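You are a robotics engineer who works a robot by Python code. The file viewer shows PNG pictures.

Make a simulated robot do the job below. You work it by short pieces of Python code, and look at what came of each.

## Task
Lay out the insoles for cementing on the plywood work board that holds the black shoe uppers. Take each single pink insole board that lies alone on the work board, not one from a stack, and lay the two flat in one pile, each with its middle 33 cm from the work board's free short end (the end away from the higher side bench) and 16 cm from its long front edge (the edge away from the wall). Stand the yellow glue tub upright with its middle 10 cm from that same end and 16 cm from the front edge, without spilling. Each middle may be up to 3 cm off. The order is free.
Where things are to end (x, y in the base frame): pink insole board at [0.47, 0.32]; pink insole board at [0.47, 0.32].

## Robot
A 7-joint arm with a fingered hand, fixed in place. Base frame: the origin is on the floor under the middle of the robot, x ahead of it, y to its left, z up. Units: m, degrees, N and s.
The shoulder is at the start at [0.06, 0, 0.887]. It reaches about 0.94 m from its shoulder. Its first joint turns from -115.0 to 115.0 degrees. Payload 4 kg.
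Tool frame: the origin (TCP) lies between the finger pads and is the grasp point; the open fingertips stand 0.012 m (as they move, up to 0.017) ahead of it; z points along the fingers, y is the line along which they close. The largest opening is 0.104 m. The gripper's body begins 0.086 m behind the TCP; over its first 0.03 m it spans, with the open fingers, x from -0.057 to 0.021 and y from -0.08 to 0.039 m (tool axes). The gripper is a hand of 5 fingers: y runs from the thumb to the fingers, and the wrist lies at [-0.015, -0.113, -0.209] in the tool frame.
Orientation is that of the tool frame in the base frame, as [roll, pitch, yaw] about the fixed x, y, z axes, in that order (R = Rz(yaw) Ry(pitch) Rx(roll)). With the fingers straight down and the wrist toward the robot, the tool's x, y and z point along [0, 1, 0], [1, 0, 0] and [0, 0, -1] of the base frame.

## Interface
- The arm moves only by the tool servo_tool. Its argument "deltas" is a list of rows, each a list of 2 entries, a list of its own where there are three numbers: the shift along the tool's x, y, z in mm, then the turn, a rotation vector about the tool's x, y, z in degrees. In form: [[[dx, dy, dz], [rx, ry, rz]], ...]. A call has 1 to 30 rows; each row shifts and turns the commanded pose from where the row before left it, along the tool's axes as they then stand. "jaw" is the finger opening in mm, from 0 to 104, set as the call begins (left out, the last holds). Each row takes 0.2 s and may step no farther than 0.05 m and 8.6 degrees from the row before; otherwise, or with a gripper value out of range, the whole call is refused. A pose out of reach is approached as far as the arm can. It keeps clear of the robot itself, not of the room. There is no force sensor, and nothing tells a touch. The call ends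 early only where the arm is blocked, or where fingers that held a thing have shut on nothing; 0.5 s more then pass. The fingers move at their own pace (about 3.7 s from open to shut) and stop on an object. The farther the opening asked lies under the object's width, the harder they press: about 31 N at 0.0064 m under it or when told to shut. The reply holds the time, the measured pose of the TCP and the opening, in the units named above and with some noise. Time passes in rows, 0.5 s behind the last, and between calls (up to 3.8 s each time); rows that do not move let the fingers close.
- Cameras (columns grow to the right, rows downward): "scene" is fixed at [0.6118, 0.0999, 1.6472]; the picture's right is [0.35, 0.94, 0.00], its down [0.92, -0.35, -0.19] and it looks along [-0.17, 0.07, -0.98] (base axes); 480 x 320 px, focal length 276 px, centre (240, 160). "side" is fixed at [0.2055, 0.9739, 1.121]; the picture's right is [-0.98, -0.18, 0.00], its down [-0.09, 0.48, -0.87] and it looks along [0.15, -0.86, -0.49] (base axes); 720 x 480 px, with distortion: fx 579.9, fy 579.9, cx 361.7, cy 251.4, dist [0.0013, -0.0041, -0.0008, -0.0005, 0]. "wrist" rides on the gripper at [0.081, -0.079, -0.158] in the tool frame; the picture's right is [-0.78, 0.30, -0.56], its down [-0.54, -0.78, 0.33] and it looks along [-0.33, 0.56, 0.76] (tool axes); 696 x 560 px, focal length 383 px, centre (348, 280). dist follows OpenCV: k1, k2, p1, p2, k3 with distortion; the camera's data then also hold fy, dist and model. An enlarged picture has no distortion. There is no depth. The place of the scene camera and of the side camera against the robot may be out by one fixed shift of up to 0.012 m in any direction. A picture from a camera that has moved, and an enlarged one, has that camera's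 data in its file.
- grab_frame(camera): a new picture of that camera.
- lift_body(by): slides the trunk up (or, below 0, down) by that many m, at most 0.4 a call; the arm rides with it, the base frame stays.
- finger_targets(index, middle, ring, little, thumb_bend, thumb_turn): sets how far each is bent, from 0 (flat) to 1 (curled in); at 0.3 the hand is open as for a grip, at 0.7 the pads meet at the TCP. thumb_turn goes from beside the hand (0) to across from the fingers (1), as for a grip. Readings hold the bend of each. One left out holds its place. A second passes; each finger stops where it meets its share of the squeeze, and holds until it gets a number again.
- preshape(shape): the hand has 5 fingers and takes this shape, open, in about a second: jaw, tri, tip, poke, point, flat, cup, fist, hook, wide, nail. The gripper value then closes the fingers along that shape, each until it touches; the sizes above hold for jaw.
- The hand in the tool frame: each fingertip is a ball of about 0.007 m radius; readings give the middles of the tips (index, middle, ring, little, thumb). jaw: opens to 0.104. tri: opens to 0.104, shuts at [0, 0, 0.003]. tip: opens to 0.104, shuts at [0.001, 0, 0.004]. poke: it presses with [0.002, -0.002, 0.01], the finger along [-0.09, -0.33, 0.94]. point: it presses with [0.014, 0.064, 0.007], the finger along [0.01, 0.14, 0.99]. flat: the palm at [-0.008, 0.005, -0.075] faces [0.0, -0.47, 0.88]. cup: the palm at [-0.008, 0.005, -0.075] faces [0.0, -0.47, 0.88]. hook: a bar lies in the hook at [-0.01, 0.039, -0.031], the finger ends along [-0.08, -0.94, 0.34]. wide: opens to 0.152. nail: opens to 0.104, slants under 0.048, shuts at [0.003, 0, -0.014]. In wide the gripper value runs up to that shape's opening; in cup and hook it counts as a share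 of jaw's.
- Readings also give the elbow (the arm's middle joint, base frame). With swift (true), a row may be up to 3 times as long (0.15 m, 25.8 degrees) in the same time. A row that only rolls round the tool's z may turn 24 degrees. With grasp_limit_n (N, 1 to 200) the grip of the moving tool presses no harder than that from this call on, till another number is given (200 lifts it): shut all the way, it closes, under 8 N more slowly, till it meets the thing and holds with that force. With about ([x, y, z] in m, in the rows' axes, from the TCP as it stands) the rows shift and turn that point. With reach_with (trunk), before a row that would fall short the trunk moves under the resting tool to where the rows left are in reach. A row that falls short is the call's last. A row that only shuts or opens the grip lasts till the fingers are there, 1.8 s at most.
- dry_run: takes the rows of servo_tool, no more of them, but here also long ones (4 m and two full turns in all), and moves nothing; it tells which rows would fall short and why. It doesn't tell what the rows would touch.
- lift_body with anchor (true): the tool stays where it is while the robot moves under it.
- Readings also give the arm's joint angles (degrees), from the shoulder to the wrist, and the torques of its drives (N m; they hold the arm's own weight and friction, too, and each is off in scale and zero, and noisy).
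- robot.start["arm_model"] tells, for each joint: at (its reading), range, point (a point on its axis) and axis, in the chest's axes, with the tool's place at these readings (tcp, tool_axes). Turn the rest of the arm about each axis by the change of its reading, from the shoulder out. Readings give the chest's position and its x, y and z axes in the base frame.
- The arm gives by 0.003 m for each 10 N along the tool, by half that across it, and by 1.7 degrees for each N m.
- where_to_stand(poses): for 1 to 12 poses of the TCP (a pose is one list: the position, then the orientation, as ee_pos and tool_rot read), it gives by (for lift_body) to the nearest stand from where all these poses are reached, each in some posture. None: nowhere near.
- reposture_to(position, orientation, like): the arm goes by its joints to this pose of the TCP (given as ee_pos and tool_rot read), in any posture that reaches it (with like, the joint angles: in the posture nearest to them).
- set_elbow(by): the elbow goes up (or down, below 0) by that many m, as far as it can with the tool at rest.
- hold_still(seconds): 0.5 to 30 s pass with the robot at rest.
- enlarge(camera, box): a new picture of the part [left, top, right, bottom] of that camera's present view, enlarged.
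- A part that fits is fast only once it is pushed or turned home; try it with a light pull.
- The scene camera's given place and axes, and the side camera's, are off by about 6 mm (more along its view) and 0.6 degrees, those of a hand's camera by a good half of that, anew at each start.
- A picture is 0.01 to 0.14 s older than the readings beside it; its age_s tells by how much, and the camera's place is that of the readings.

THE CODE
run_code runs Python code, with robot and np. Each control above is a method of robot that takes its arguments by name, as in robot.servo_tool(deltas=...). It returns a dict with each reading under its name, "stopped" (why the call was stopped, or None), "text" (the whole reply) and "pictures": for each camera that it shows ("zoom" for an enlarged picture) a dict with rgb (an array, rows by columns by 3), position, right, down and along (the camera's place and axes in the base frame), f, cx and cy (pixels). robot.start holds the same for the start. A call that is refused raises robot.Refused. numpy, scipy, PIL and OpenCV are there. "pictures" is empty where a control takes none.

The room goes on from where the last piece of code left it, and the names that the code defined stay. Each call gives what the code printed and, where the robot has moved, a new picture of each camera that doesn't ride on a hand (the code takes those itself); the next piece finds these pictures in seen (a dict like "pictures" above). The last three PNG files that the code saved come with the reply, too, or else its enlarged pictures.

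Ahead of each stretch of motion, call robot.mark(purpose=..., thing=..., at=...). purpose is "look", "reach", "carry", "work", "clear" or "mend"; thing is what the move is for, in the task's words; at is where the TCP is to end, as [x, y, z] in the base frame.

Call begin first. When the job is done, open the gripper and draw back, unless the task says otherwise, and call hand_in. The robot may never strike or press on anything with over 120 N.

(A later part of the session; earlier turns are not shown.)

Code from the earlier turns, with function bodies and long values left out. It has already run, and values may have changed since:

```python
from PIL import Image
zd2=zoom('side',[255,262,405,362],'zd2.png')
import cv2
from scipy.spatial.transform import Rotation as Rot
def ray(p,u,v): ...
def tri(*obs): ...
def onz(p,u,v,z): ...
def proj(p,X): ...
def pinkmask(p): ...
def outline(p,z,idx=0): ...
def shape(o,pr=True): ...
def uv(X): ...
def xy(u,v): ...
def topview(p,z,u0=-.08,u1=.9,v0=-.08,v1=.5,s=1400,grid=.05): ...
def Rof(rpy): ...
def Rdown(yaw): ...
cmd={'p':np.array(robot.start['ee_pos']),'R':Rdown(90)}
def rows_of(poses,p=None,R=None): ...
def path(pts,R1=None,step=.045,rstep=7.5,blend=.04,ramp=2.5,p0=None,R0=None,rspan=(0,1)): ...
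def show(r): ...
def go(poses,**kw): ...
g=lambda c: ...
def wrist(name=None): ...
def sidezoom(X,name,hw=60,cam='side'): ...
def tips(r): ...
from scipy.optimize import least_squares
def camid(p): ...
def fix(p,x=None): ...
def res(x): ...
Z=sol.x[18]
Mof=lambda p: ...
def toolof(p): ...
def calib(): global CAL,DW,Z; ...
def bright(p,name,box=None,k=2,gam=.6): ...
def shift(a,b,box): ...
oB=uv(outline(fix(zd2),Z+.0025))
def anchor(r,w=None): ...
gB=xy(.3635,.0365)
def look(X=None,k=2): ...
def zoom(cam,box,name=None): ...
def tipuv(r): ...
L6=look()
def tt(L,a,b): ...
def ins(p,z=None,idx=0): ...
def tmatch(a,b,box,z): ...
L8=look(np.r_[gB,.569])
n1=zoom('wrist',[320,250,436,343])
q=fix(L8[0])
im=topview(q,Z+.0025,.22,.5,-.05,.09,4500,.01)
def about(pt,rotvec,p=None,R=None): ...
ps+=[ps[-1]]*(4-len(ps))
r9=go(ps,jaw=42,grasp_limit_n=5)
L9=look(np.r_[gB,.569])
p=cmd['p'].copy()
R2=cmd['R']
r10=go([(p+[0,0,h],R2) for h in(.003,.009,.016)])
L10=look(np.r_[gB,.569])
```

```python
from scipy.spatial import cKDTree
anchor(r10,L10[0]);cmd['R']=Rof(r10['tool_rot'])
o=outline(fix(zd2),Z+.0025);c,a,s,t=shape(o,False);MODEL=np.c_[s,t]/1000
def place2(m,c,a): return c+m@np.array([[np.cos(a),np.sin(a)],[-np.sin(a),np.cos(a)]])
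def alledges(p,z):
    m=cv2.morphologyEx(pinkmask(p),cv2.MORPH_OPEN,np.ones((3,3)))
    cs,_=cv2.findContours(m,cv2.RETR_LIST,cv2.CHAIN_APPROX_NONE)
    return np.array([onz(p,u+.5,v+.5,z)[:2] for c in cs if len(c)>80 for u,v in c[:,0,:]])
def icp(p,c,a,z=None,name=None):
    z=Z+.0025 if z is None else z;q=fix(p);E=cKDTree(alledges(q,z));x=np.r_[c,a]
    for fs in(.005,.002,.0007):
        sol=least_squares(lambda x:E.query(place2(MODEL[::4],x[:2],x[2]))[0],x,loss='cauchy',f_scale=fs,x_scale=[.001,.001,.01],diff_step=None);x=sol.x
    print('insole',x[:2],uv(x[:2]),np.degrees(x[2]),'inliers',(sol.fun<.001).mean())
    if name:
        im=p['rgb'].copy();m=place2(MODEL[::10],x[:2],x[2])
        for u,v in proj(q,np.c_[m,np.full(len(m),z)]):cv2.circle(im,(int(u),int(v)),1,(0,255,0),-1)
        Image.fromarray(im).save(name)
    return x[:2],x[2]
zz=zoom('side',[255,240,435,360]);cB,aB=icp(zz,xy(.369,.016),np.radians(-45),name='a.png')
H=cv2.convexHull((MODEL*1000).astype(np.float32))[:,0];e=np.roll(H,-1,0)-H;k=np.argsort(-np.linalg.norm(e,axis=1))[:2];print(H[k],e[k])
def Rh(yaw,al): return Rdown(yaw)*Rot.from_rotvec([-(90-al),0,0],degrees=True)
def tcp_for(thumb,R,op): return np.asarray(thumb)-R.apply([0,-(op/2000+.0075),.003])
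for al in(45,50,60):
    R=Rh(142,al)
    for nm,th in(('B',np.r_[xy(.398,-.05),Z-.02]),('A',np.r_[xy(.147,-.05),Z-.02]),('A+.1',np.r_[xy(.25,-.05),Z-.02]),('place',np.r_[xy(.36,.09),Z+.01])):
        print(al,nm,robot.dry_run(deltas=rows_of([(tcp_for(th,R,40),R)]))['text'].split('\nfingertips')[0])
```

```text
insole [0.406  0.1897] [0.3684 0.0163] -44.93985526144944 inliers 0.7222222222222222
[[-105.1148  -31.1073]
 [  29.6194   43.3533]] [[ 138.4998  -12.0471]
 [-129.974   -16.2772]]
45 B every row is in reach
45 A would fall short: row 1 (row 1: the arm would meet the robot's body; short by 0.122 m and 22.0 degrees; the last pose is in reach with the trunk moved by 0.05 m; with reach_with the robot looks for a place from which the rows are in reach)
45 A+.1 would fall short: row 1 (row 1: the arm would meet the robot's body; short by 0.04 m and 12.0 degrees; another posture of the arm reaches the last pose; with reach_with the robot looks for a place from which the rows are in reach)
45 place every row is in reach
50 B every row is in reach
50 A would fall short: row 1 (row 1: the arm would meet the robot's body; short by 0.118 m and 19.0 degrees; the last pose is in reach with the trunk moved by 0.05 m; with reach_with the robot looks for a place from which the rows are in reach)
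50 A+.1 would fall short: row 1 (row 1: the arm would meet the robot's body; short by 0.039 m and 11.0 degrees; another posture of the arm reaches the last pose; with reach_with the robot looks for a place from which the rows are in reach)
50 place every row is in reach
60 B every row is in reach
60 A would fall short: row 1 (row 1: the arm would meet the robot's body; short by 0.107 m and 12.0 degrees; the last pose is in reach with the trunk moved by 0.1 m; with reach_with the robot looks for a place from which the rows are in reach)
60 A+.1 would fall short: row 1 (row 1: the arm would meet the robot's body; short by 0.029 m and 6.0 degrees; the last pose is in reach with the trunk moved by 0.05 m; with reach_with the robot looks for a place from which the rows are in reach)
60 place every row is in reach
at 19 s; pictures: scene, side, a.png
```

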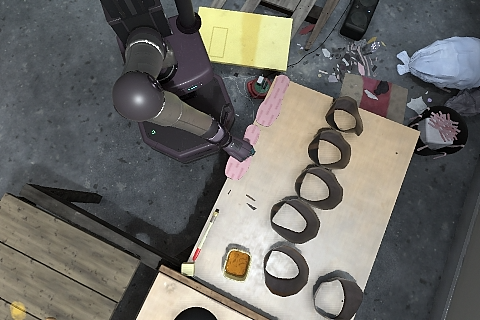

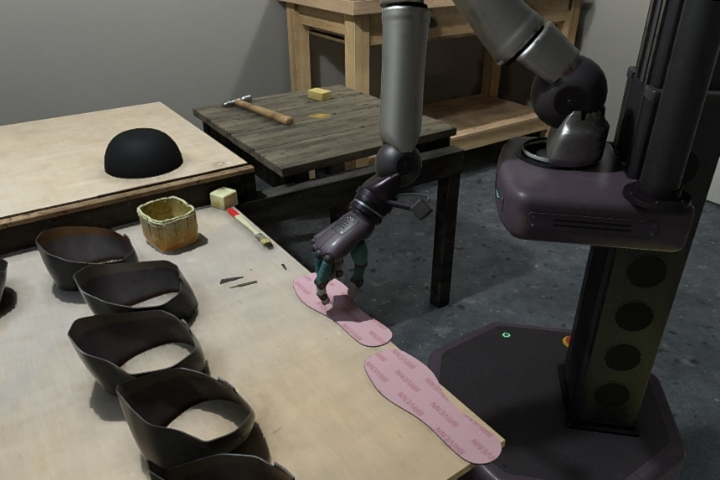

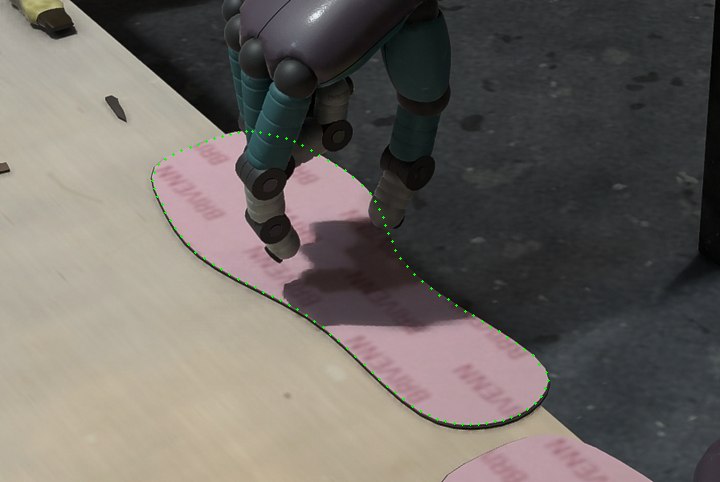

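```python
AL=50;yawB=np.degrees(aB)+7.1+180;RG=Rh(yawB,AL)
def dirs(yaw): a=np.radians(yaw-90);return np.array([np.cos(a),np.sin(a),0])
nB=dirs(yawB)
pin=np.r_[place2(np.array([.028,-.030]),cB,aB),Z];print(uv(pin))
pre=tcp_for(pin-.036*nB+[0,0,-.018],RG,40)
ps=path([np.r_[xy(.385,-.02),cmd['p'][2]+.004],pre],RG,step=.02,rstep=4.8,blend=.03)
def sim(ps,op0,op1,rate=28,lag=.3):
    for i,(p,R) in enumerate(ps):
        t=(i+1)*.2+lag;op=op0+np.sign(op1-op0)*min(abs(op1-op0),rate*t);y=op/2000+.0075
        a=p+R.apply([0,-y,.003]);b=p+R.apply([0,y,.004])
        print(i,round(op),'thumb',np.round(np.r_[uv(a),a[2]-Z]*1000),'fingers',np.round(np.r_[uv(b),b[2]-Z]*1000))
sim(ps,100,40);print(robot.dry_run(deltas=rows_of(ps))['text'])
```

```text
[ 0.3964 -0.0137]
0 86 thumb [364. -36.  16.] fingers [363.  65.  26.]
1 80 thumb [367. -37.  15.] fingers [365.  57.  28.]
2 75 thumb [373. -41.  13.] fingers [370.  46.  32.]
3 69 thumb [378. -45.  11.] fingers [374.  35.  36.]
4 64 thumb [384. -49.   8.] fingers [379.  24.  37.]
5 58 thumb [389. -51.   3.] fingers [384.  14.  35.]
6 52 thumb [394. -52.  -4.] fingers [388.   6.  30.]
7 47 thumb [398. -51. -13.] fingers [392.  -1.  23.]
8 41 thumb [400. -50. -17.] fingers [395.  -6.  18.]
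9 40 thumb [401. -49. -18.] fingers [396.  -7.  17.]
every row is in reach
fingertips at the last pose, as now bent (base frame): [[0.407, 0.152, 0.575], [0.378, 0.099, 0.599], [0.387, 0.084, 0.604], [0.394, 0.074, 0.607], [0.383, 0.12, 0.542]]
at 19 s; pictures: scene, side
```

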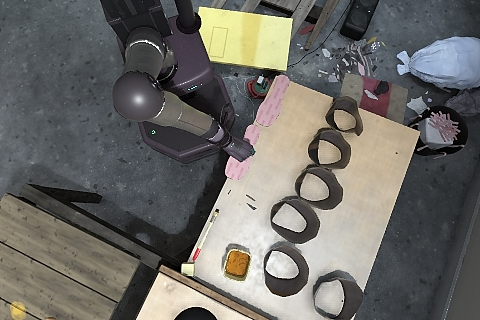

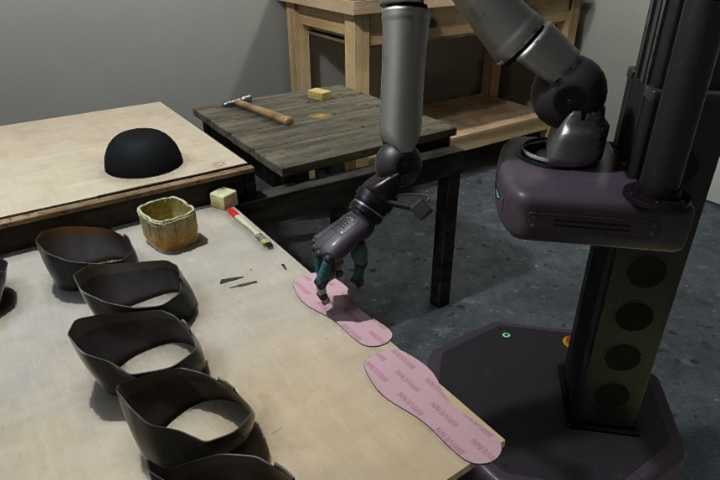

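```python
robot.mark(purpose='mend',thing='pink insole board',at=[float(x) for x in tcp_for(pin+[0,0,-.018],RG,40)])
r=robot.preshape(shape='tri')
r11=go(ps,jaw=44,grasp_limit_n=12)
L11=look(pin);tipuv(r11)
zz=zoom('side',[255,240,435,360]);icp(zz,cB,aB)
```

```text
rows 10
t 22.7
stopped None
ee_pos [0.3943, 0.1351, 0.563]
tool_rot [140.2, -0.3, 142.2]
opening 0.0442
bend [0.52, 0.53, 0.95, 0.96, 0.53, 1.0]
fingertips [[0.0086, 0.0299, 0.004], [-0.0093, 0.0289, 0.0038], [-0.0249, -0.0071, -0.0553], [-0.0371, -0.0086, -0.0615], [-0.0005, -0.0298, 0.0033]]
joint angles [32.3, 77.3, 14.4, 125.7, -70.5, -68.9, -26.1]
joint torques [0.57, -14.11, 1.44, 2.28, -0.49, -1.22, 0.18]
elbow [0.3477, -0.1796, 0.9665]
chest position [0.0016, -0.0004, 0.8868]
cmd [0.3943 0.1354 0.5614] err mm [ 0.0065 -0.315   1.5565]
cam tcp [0.3936 0.1361 0.5636] [ 0.3975 -0.0305]
tips uvh [[ 0.3871 -0.0064  0.0196]
 [ 0.4017 -0.0512 -0.0181]]
insole [0.4061 0.1896] [0.3685 0.0162] -44.963526900586665 inliers 0.8666666666666667
at 23 s; pictures: scene, side, a.png, b.png
```

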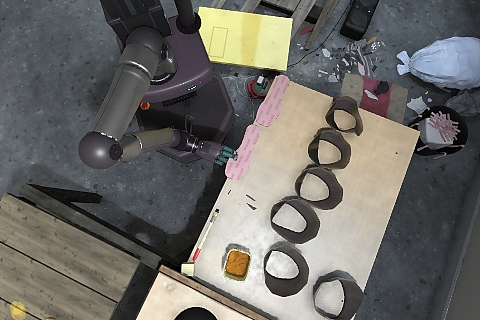

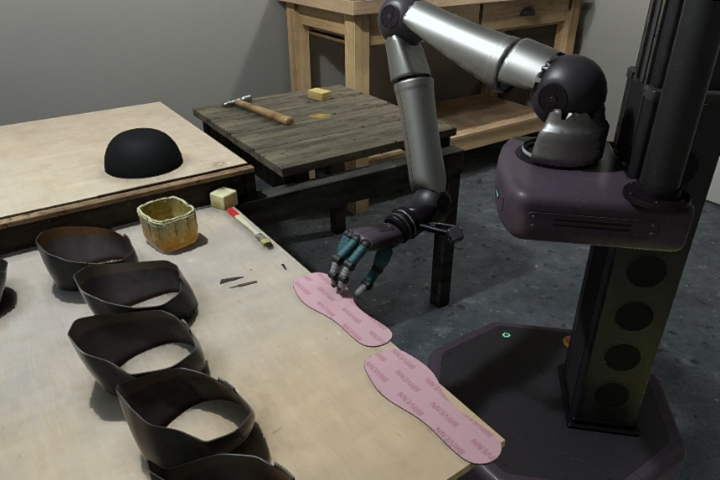

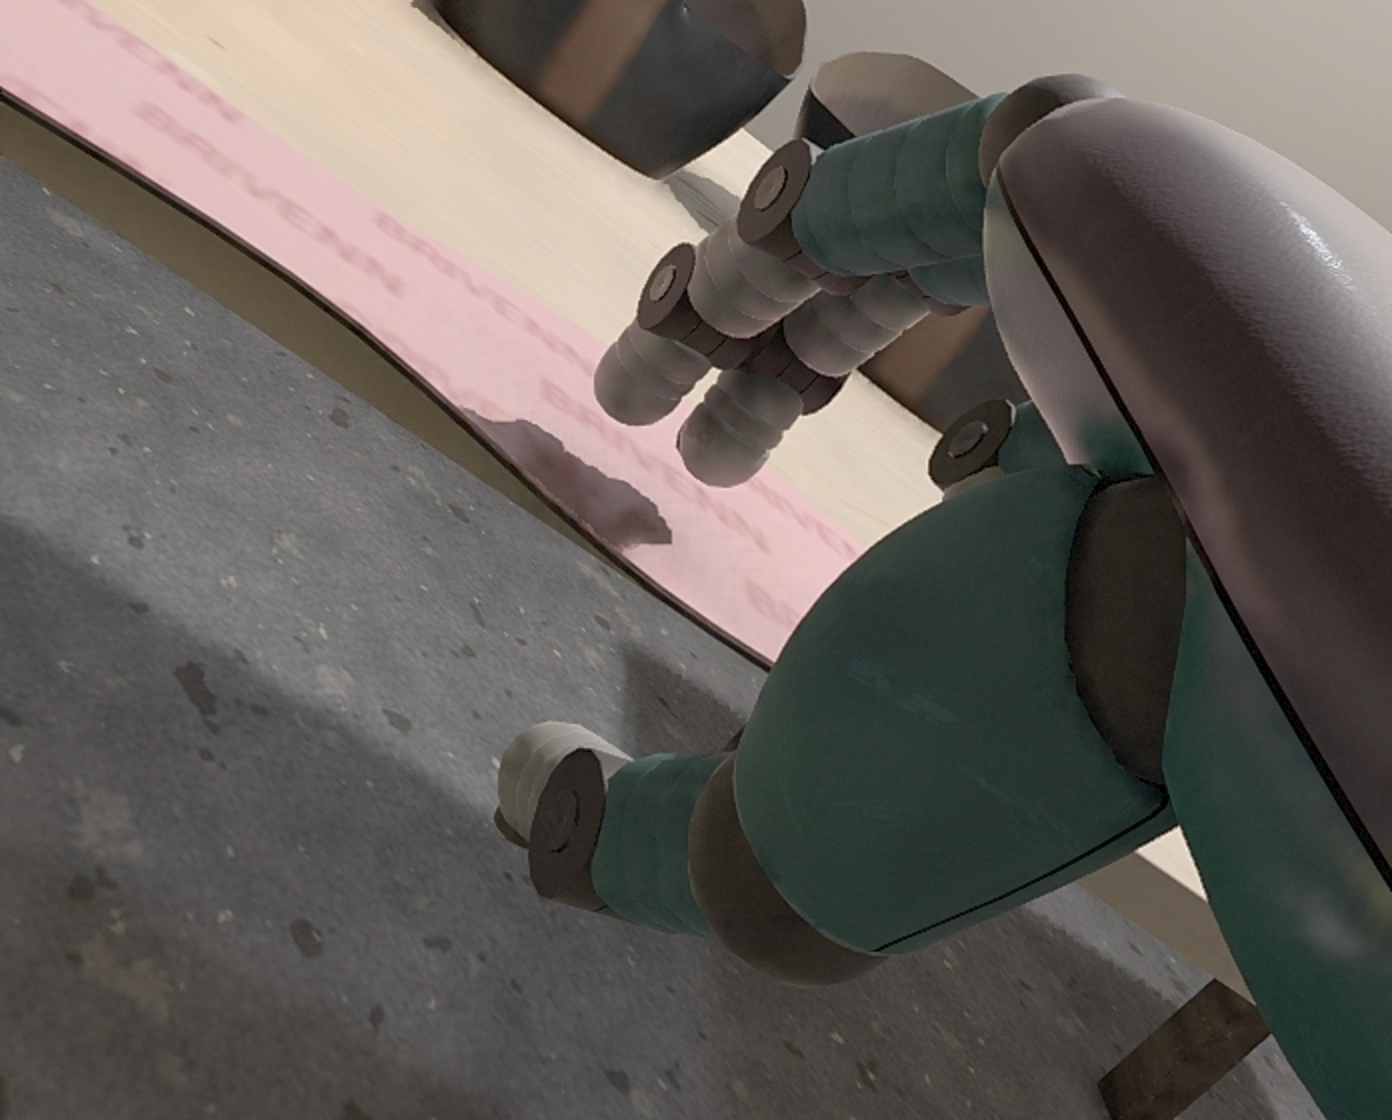

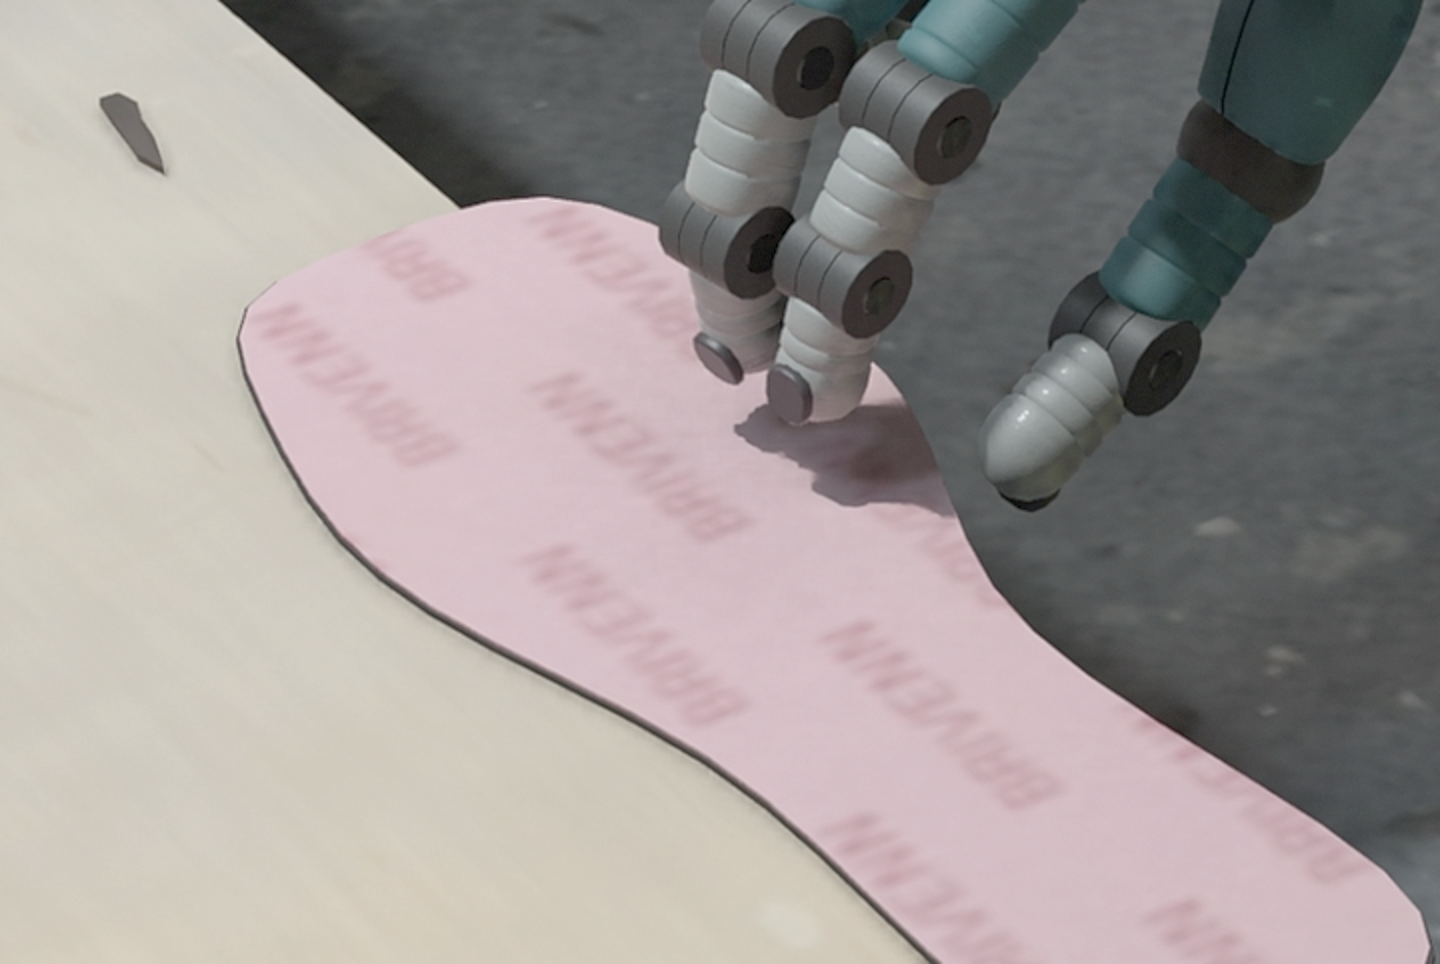

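```python
anchor(r11,L11[0])
def arc(pin,n,beta,D=.0726,back=.002,r=.0079):
    piv=pin+D*n;b=np.radians(beta);D=D+back
    return piv+n*(-D*np.cos(b)-r*np.sin(b))+np.array([0,0,D*np.sin(b)-r*np.cos(b)])
def scoop(pin,n,R):
    end=tcp_for(arc(pin,n,AL),R,2)
    return [tcp_for(pin-.002*n+[0,0,-.019],R,44),tcp_for(arc(pin,n,12),R,44),tcp_for(arc(pin,n,22),R,44),end]
wp=scoop(pin,nB,RG)
robot.mark(purpose='reach',thing='pink insole board',at=[float(x) for x in wp[-1]])
ps=path(wp,RG,step=.011,blend=.006,ramp=1.5);sim(ps,44,44)
r12=go(ps)
L12=look(cmd['p']);tipuv(r12)
```

```text
0 44 thumb [400. -48. -18.] fingers [395.  -2.  20.]
1 44 thumb [399. -37. -18.] fingers [393.   8.  19.]
2 44 thumb [398. -27. -19.] fingers [392.  19.  19.]
3 44 thumb [397. -17. -17.] fingers [391.  29.  20.]
4 44 thumb [397. -16.  -7.] fingers [391.  30.  30.]
5 44 thumb [397. -16.   4.] fingers [391.  30.  41.]
6 44 thumb [397. -14.  14.] fingers [391.  31.  51.]
7 44 thumb [396. -13.  25.] fingers [391.  33.  62.]
8 44 thumb [396. -12.  35.] fingers [390.  34.  72.]
9 44 thumb [396. -11.  39.] fingers [390.  34.  76.]
rows 10
t 25.0
stopped None
ee_pos [0.4205, 0.1649, 0.6163]
tool_rot [139.6, 0.1, 142.1]
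opening 0.0442
bend [0.52, 0.53, 0.95, 0.96, 0.53, 1.0]
fingertips [[0.0086, 0.0299, 0.004], [-0.0093, 0.0289, 0.0038], [-0.0249, -0.0071, -0.0553], [-0.0371, -0.0086, -0.0615], [-0.0005, -0.0298, 0.0033]]
joint angles [29.7, 67.7, 21.6, 129.4, -62.8, -64.7, -23.0]
joint torques [-0.05, -14.38, 2.1, 1.32, -0.34, -1.15, 0.16]
elbow [0.3411, -0.16, 1.0182]
chest position [0.0016, -0.0002, 0.8868]
cmd [0.4189 0.167  0.6193] err mm [ 1.6429 -2.1369 -2.9994]
cam tcp [0.4199 0.1663 0.6175] [0.3948 0.0094]
tips uvh [[ 0.3845  0.033   0.0731]
 [ 0.3993 -0.0114  0.035 ]]
at 25 s; pictures: scene, side, a.png, b.png
```

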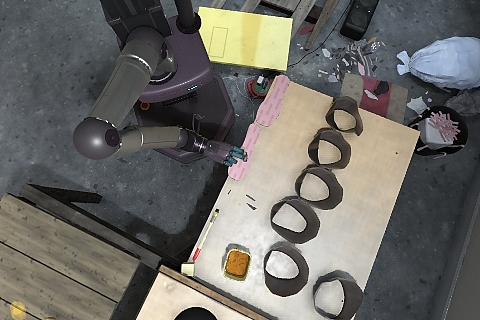

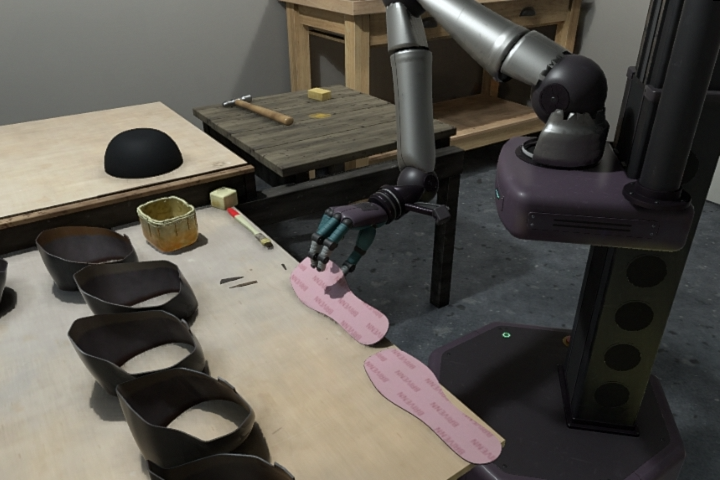

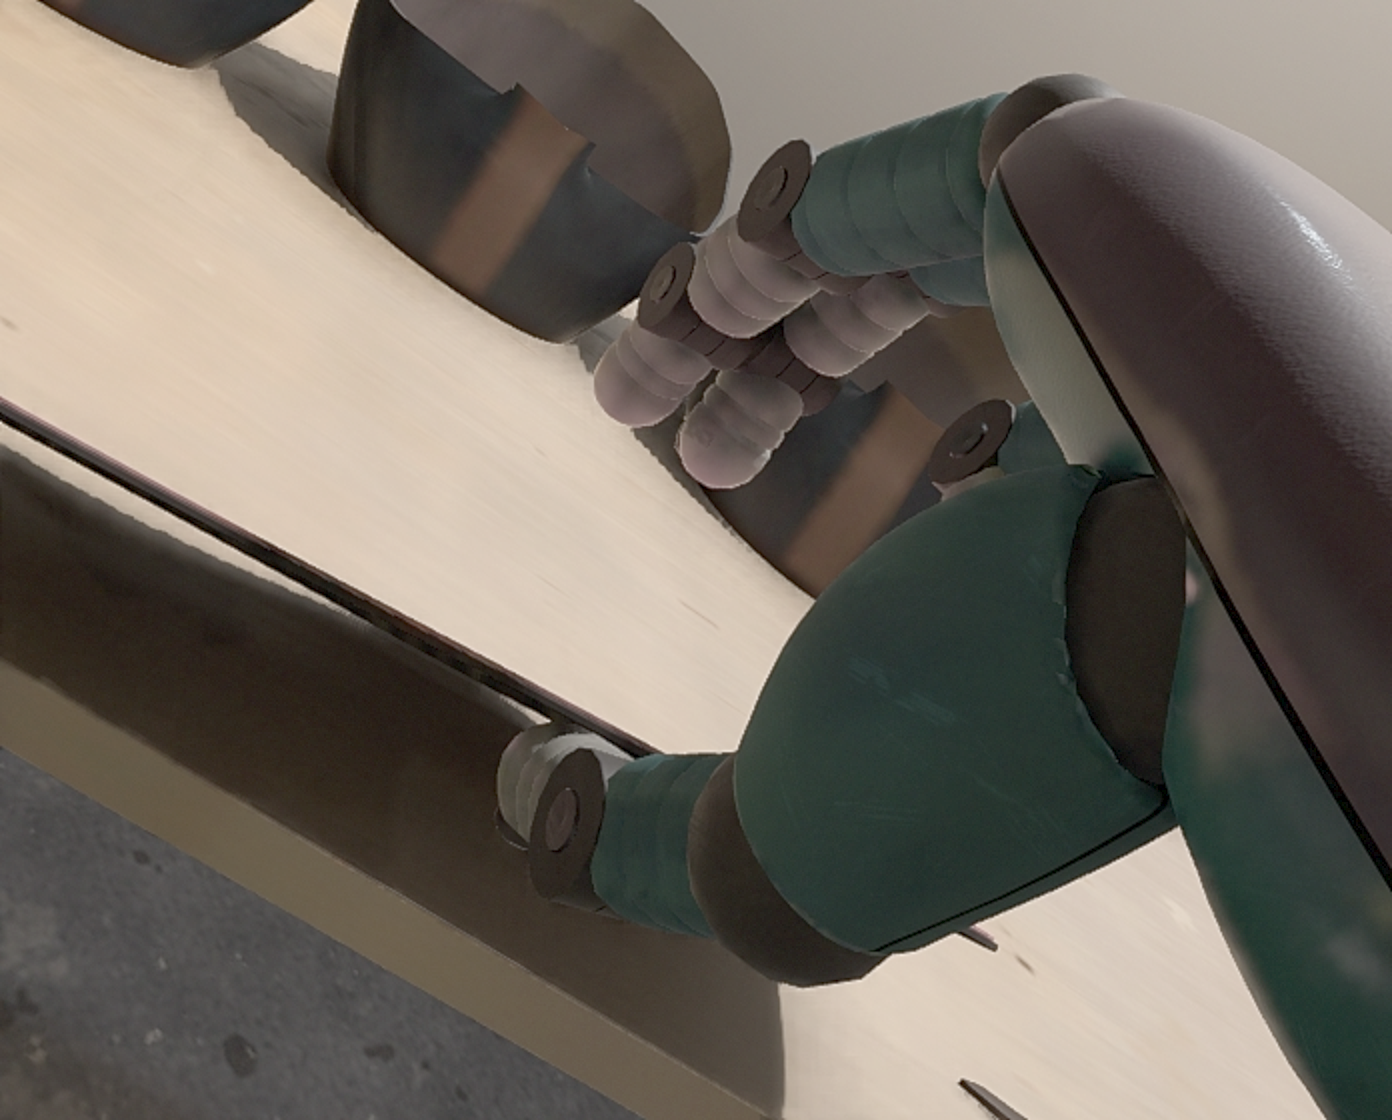

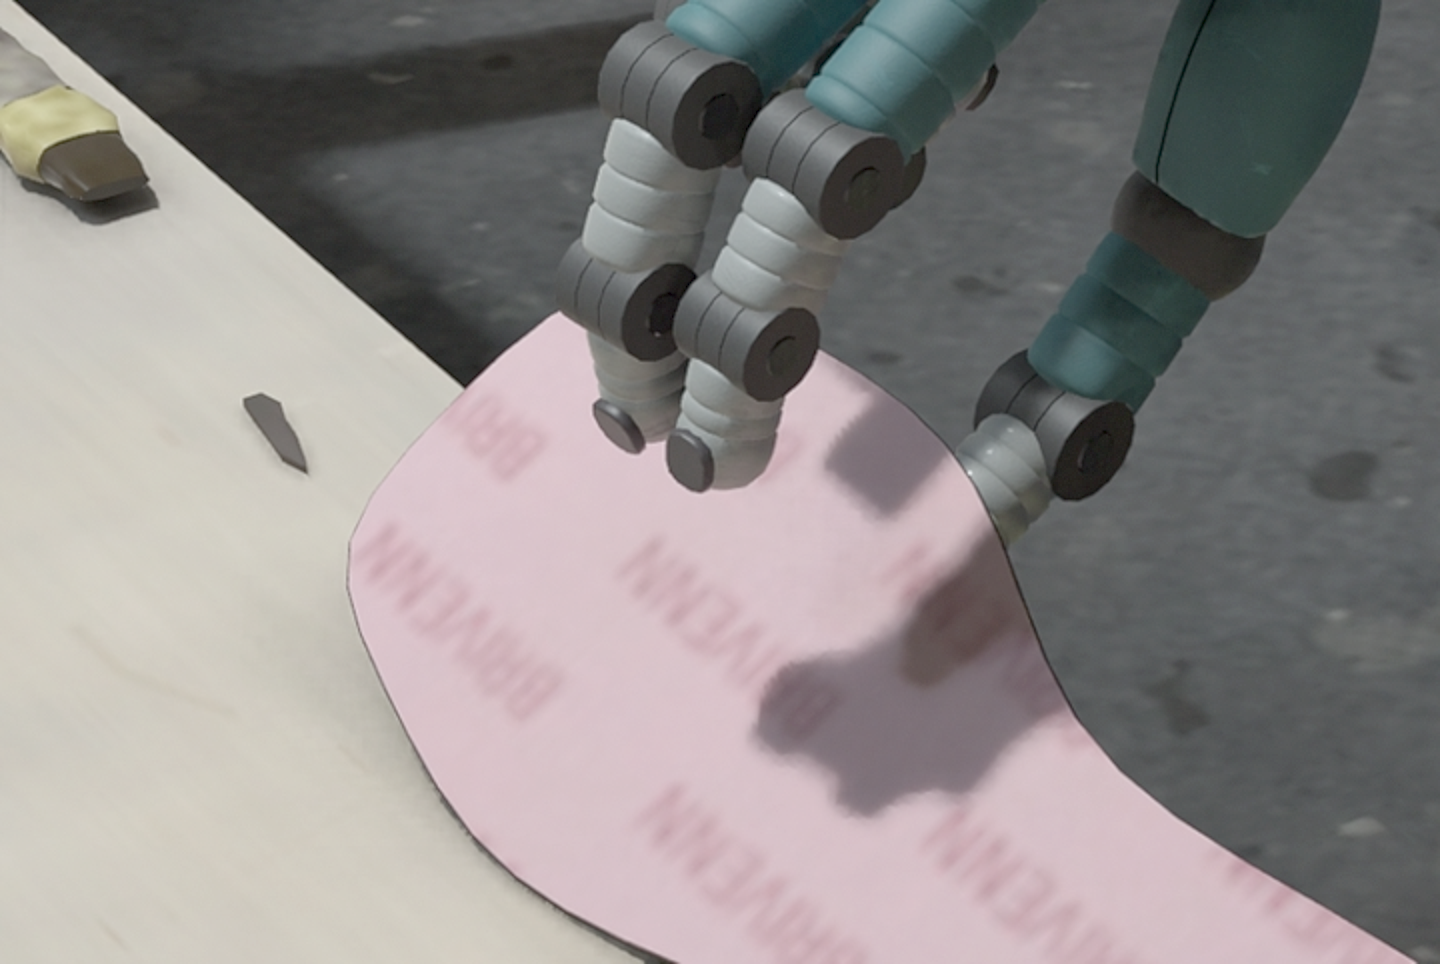

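```python
M3=np.c_[MODEL[::5],np.zeros(len(MODEL[::5]))]
def edgepx(p):
    m=cv2.morphologyEx(pinkmask(p),cv2.MORPH_OPEN,np.ones((3,3)))
    cs,_=cv2.findContours(m,cv2.RETR_LIST,cv2.CHAIN_APPROX_NONE)
    return cKDTree(np.vstack([c[:,0,:]+.5 for c in cs if len(c)>60]))
def pose3(c,R,name='c.png'):
    pics=[sidezoom(c,None,100),sidezoom(c,None,55,'scene')];E=[edgepx(p) for p in pics];Q=[fix(p) for p in pics]
    sc=[np.linalg.norm(c-q['position'])/q['f'] for q in Q]
    def f(x):
        X=x[:3]+(Rot.from_rotvec(x[3:])*R).apply(M3)
        return np.concatenate([e.query(proj(q,X))[0]*s for e,q,s in zip(E,Q,sc)])
    x=np.r_[c,0,0,0]
    for fs in(.005,.002,.0007):
        sol=least_squares(f,x,loss='cauchy',f_scale=fs,x_scale=[.001]*3+[.02]*3);x=sol.x
    R2=Rot.from_rotvec(x[3:])*R;X=x[:3]+R2.apply(M3)
    print('insole',x[:3],'uv',uv(x[:3]),'h',round(x[2]-Z,4),'rpy',R2.as_euler('xyz',degrees=True),'lowest',round(X[:,2].min()-Z,4),'inl',round((sol.fun<.001).mean(),2))
    out=np.zeros((482,1200,3),np.uint8)
    for p,q,o in zip(pics,Q,(0,720)):
        im=p['rgb'].copy()
        for u,v in proj(q,X[::3]):cv2.circle(im,(int(u),int(v)),1,(0,255,0),-1)
        out[:im.shape[0],o:o+im.shape[1]]=im
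    Image.fromarray(out).save(name)
    return x[:3],R2
def tilted(c,a,pin,n,beta):
    piv=pin+.0726*n;T=Rot.from_rotvec(np.cross([0,0,1],n)*np.radians(beta))
    return piv+T.apply(np.r_[c,Z+.0025]-piv),T*Rot.from_rotvec([0,0,a])
c3,R3=pose3(*tilted(cB,aB,pin,nB,33))
th=R3.inv().apply(tips(r12)[4]-c3);print('thumb in insole frame',th)
if th[1]>-.036:
    r13=go([(cmd['p'].copy(),RG)],jaw=0,grasp_limit_n=12)
    L13=look(cmd['p']);c3,R3=pose3(*tilted(cB,aB,pin,nB,48))
    print(R3.inv().apply(tips(r13)[[0,1,4]]-c3))
```

```text
insole [0.411  0.1945 0.5824] uv [0.3686 0.0232] h 0.0229 rpy [-32.588   -3.7684 -43.3176] lowest 0.0016 inl 0.83
thumb in insole frame [ 0.0304 -0.0353 -0.0105]
rows 1
t 27.9
stopped None
ee_pos [0.4204, 0.1648, 0.6164]
tool_rot [139.6, 0.1, 142.1]
opening 0.0
bend [0.7, 0.71, 1.0, 1.0, 0.69, 1.0]
fingertips [[0.0088, 0.0033, 0.0034], [-0.0095, 0.0024, 0.0045], [-0.0245, -0.0074, -0.064], [-0.0362, -0.0063, -0.0692], [-0.0002, -0.0102, 0.0025]]
joint angles [29.7, 67.7, 21.6, 129.4, -62.8, -64.8, -23.1]
joint torques [-0.84, -12.96, 1.89, 1.44, -0.28, -1.12, 0.08]
elbow [0.3411, -0.16, 1.0182]
chest position [0.0016, -0.0002, 0.8868]
cmd [0.4189 0.167  0.6193] err mm [ 1.5429 -2.2369 -2.8994]
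cam tcp [0.4197 0.1662 0.6176] [0.3947 0.0093]
insole [0.419  0.2024 0.5898] uv [0.3686 0.0343] h 0.0303 rpy [-43.6238  -2.2558 -46.9781] lowest 0.0016 inl 0.91
[[ 0.02   -0.0329  0.0037]
 [ 0.038  -0.0294  0.0042]
 [ 0.0303 -0.0338 -0.0089]]
at 28 s; pictures: scene, side, a.png, b.png, c.png
```

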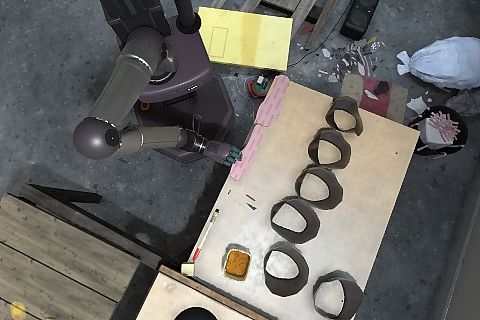

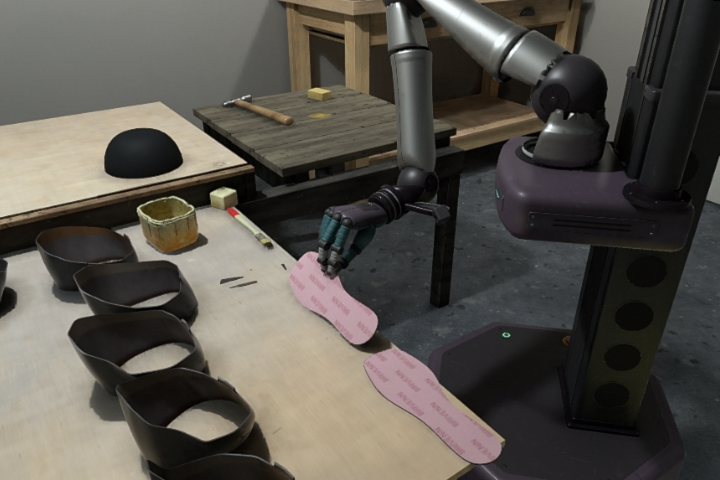

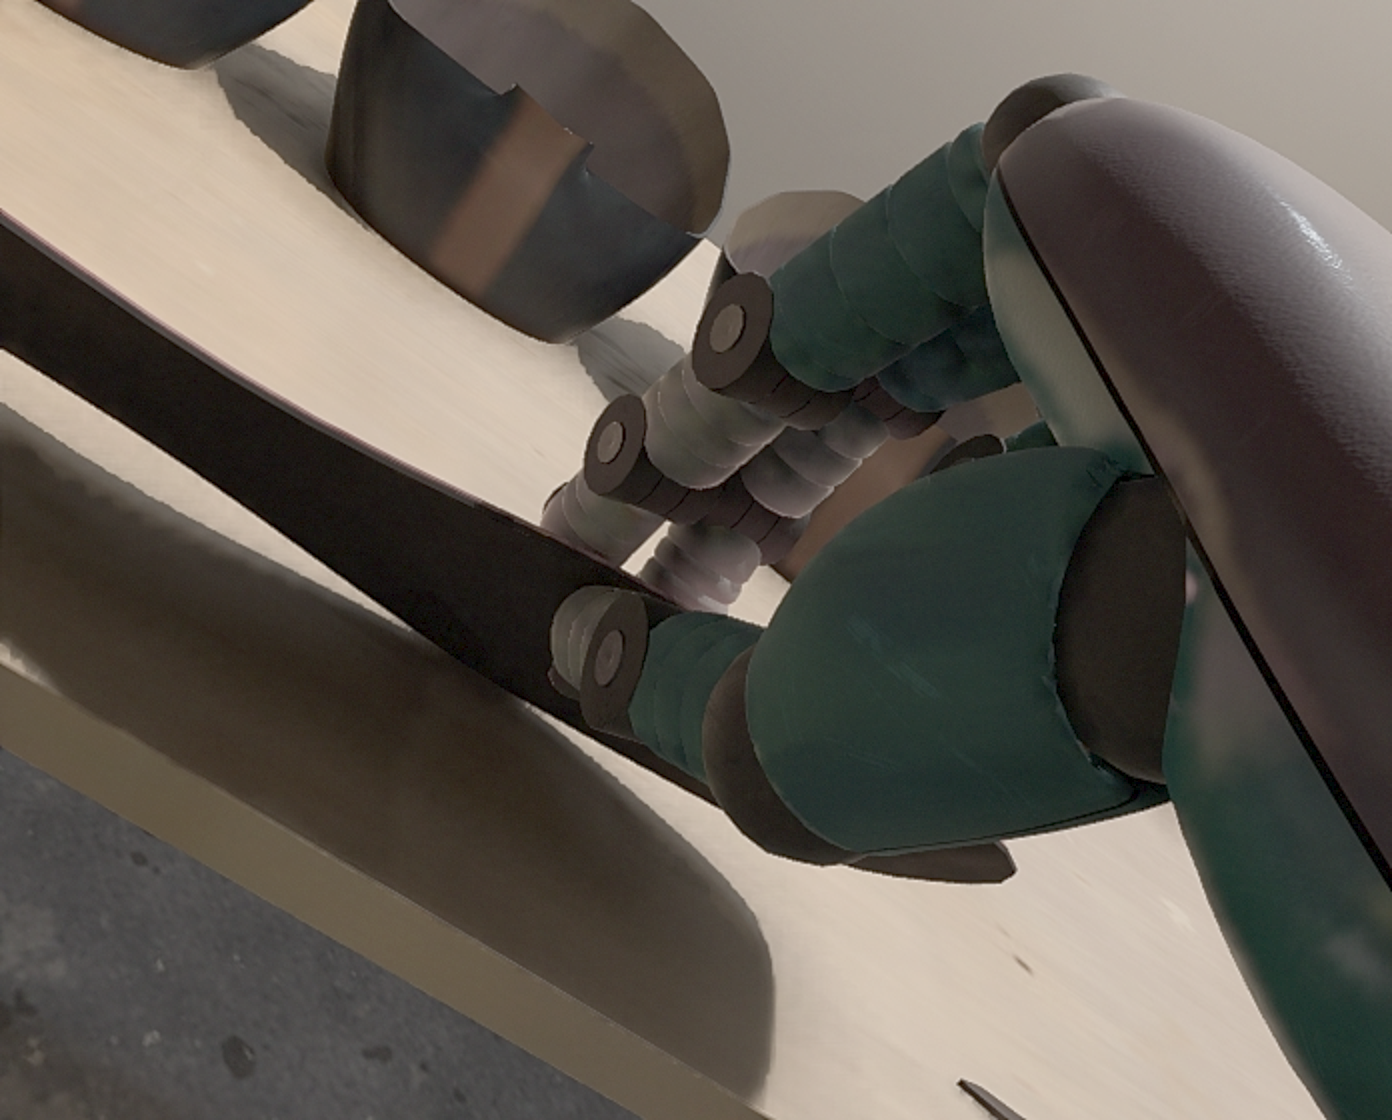

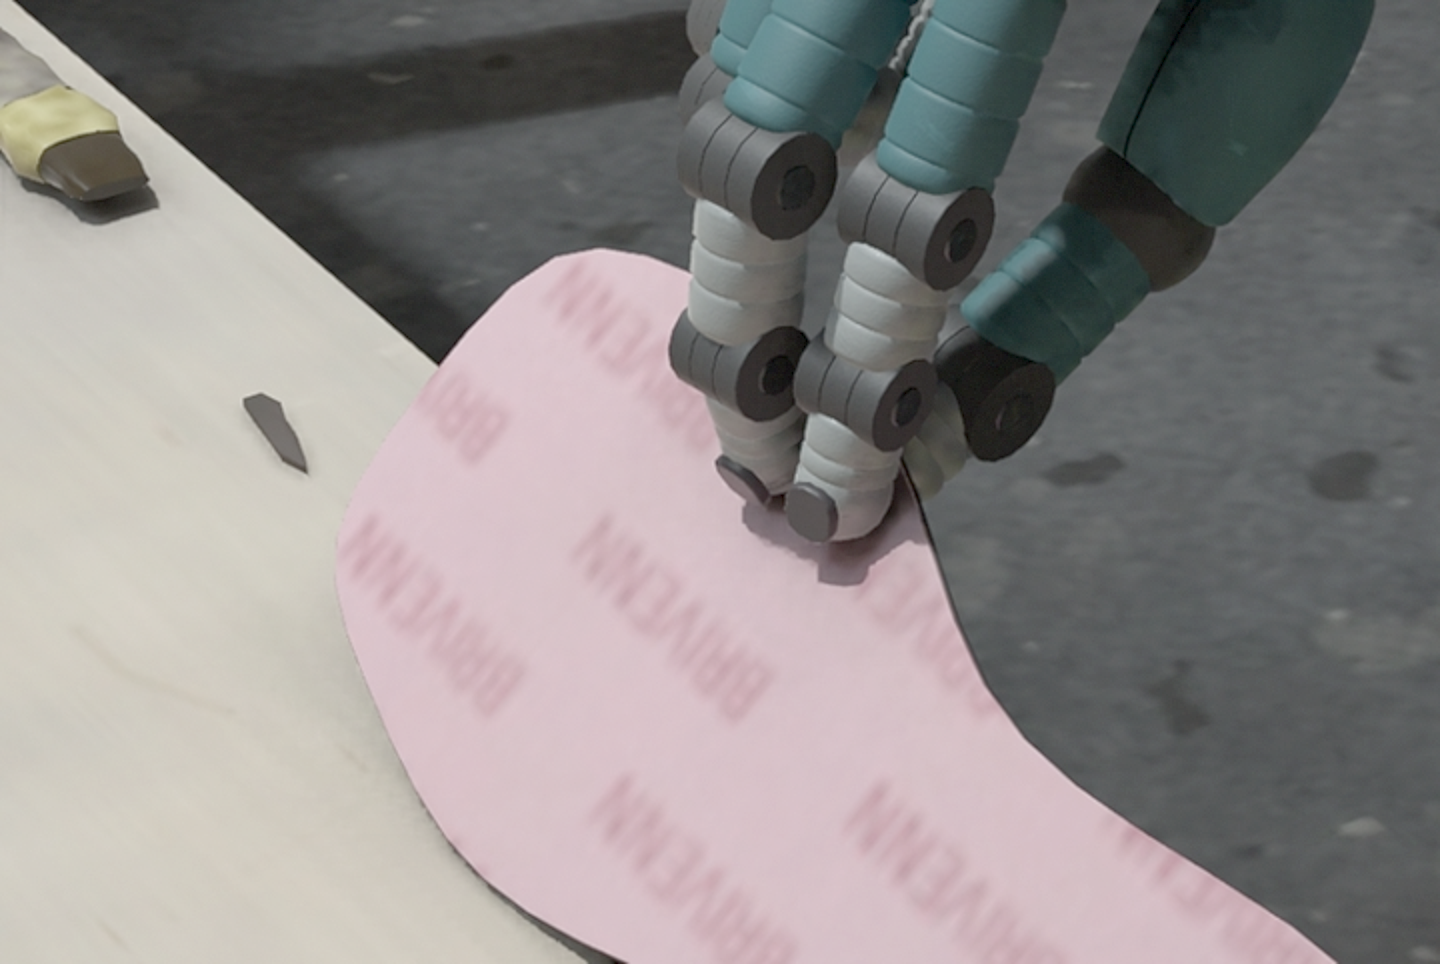

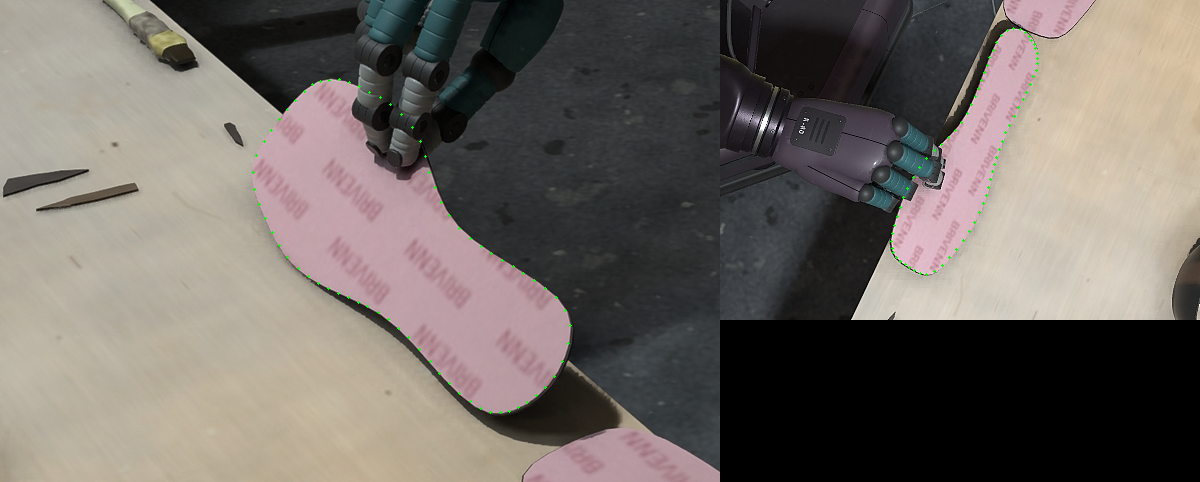

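```python
def flatpos(c3,R3,zs):
    nrm=R3.apply([0,0,1]);ax=np.cross(nrm,[0,0,1]);T=Rot.from_rotvec(ax/np.linalg.norm(ax)*np.arccos(nrm[2]))
    E=c3+R3.apply([[.0296,.04335,-.0025],[-.1004,.0271,-.0025]]);piv=E[0]
    c=piv+T.apply(c3-piv);a=(T*R3).as_euler('xyz',degrees=True)[2]
    print('tilt',np.degrees(np.arccos(nrm[2])),'far edge heights (ball, heel)',E[:,2]-zs,'flat uv',uv(c),a);return c,E
cf,E=flatpos(c3,R3,Z)
anchor(r13,L13[0]);pk=cmd['p'].copy()
tgt=xy(.328,.156);d=np.r_[tgt-cf[:2],0]
robot.mark(purpose='carry',thing='pink insole board',at=[float(x) for x in pk+d])
ps=path([pk+[0,0,.03],pk+d+[0,0,.03],pk+d+[0,0,.012]],RG,step=.025,blend=.02)
print(robot.dry_run(deltas=rows_of(ps))['text'])
r14=go(ps)
L14=look(cmd['p']-[0,0,.02]);c3,R3=pose3(c3+d+[0,0,.011],R3);cf,E=flatpos(c3,R3,Z)
print(R3.inv().apply(tips(r14)[[0,1,4]]-c3))
```

```text
tilt 43.67041131196462 far edge heights (ball, heel) [-0.0002  0.0059] flat uv [0.3687 0.0211] -47.880981452597226
every row is in reach
fingertips at the last pose, as now bent (base frame): [[0.483, 0.299, 0.628], [0.496, 0.288, 0.628], [0.477, 0.238, 0.674], [0.484, 0.229, 0.677], [0.483, 0.286, 0.621]]
rows 10
t 30.3
stopped None
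ee_pos [0.4859, 0.2888, 0.6283]
tool_rot [139.8, -0.2, 142.1]
opening 0.0
bend [0.71, 0.71, 1.0, 1.0, 0.69, 1.0]
fingertips [[0.0093, 0.0021, 0.0036], [-0.0095, 0.0024, 0.0045], [-0.0251, -0.0035, -0.0657], [-0.0374, -0.005, -0.0712], [-0.0002, -0.0088, 0.003]]
joint angles [13.0, 68.2, 33.2, 117.8, -40.9, -56.4, -24.5]
joint torques [-0.64, -15.16, 3.32, -0.84, -0.45, -1.17, 0.04]
elbow [0.3764, -0.0737, 1.0152]
chest position [0.0013, 0.0013, 0.8876]
cmd [0.4866 0.2897 0.629 ] err mm [-0.7272 -0.9067 -0.7156]
cam tcp [0.4851 0.2893 0.6301] [0.354  0.1426]
insole [0.4869 0.3253 0.5945] uv [0.3298 0.1693] h 0.035 rpy [-51.1189  -7.2811 -49.7078] lowest 0.0013 inl 0.9
tilt 51.49044822241935 far edge heights (ball, heel) [ 0.0037 -0.0002] flat uv [0.3301 0.153 ] -53.1935748980546
[[ 0.0212 -0.0374  0.0014]
 [ 0.0393 -0.0323  0.0032]
 [ 0.0314 -0.0354 -0.0088]]
at 30 s; pictures: scene, side, a.png, b.png, c.png
```

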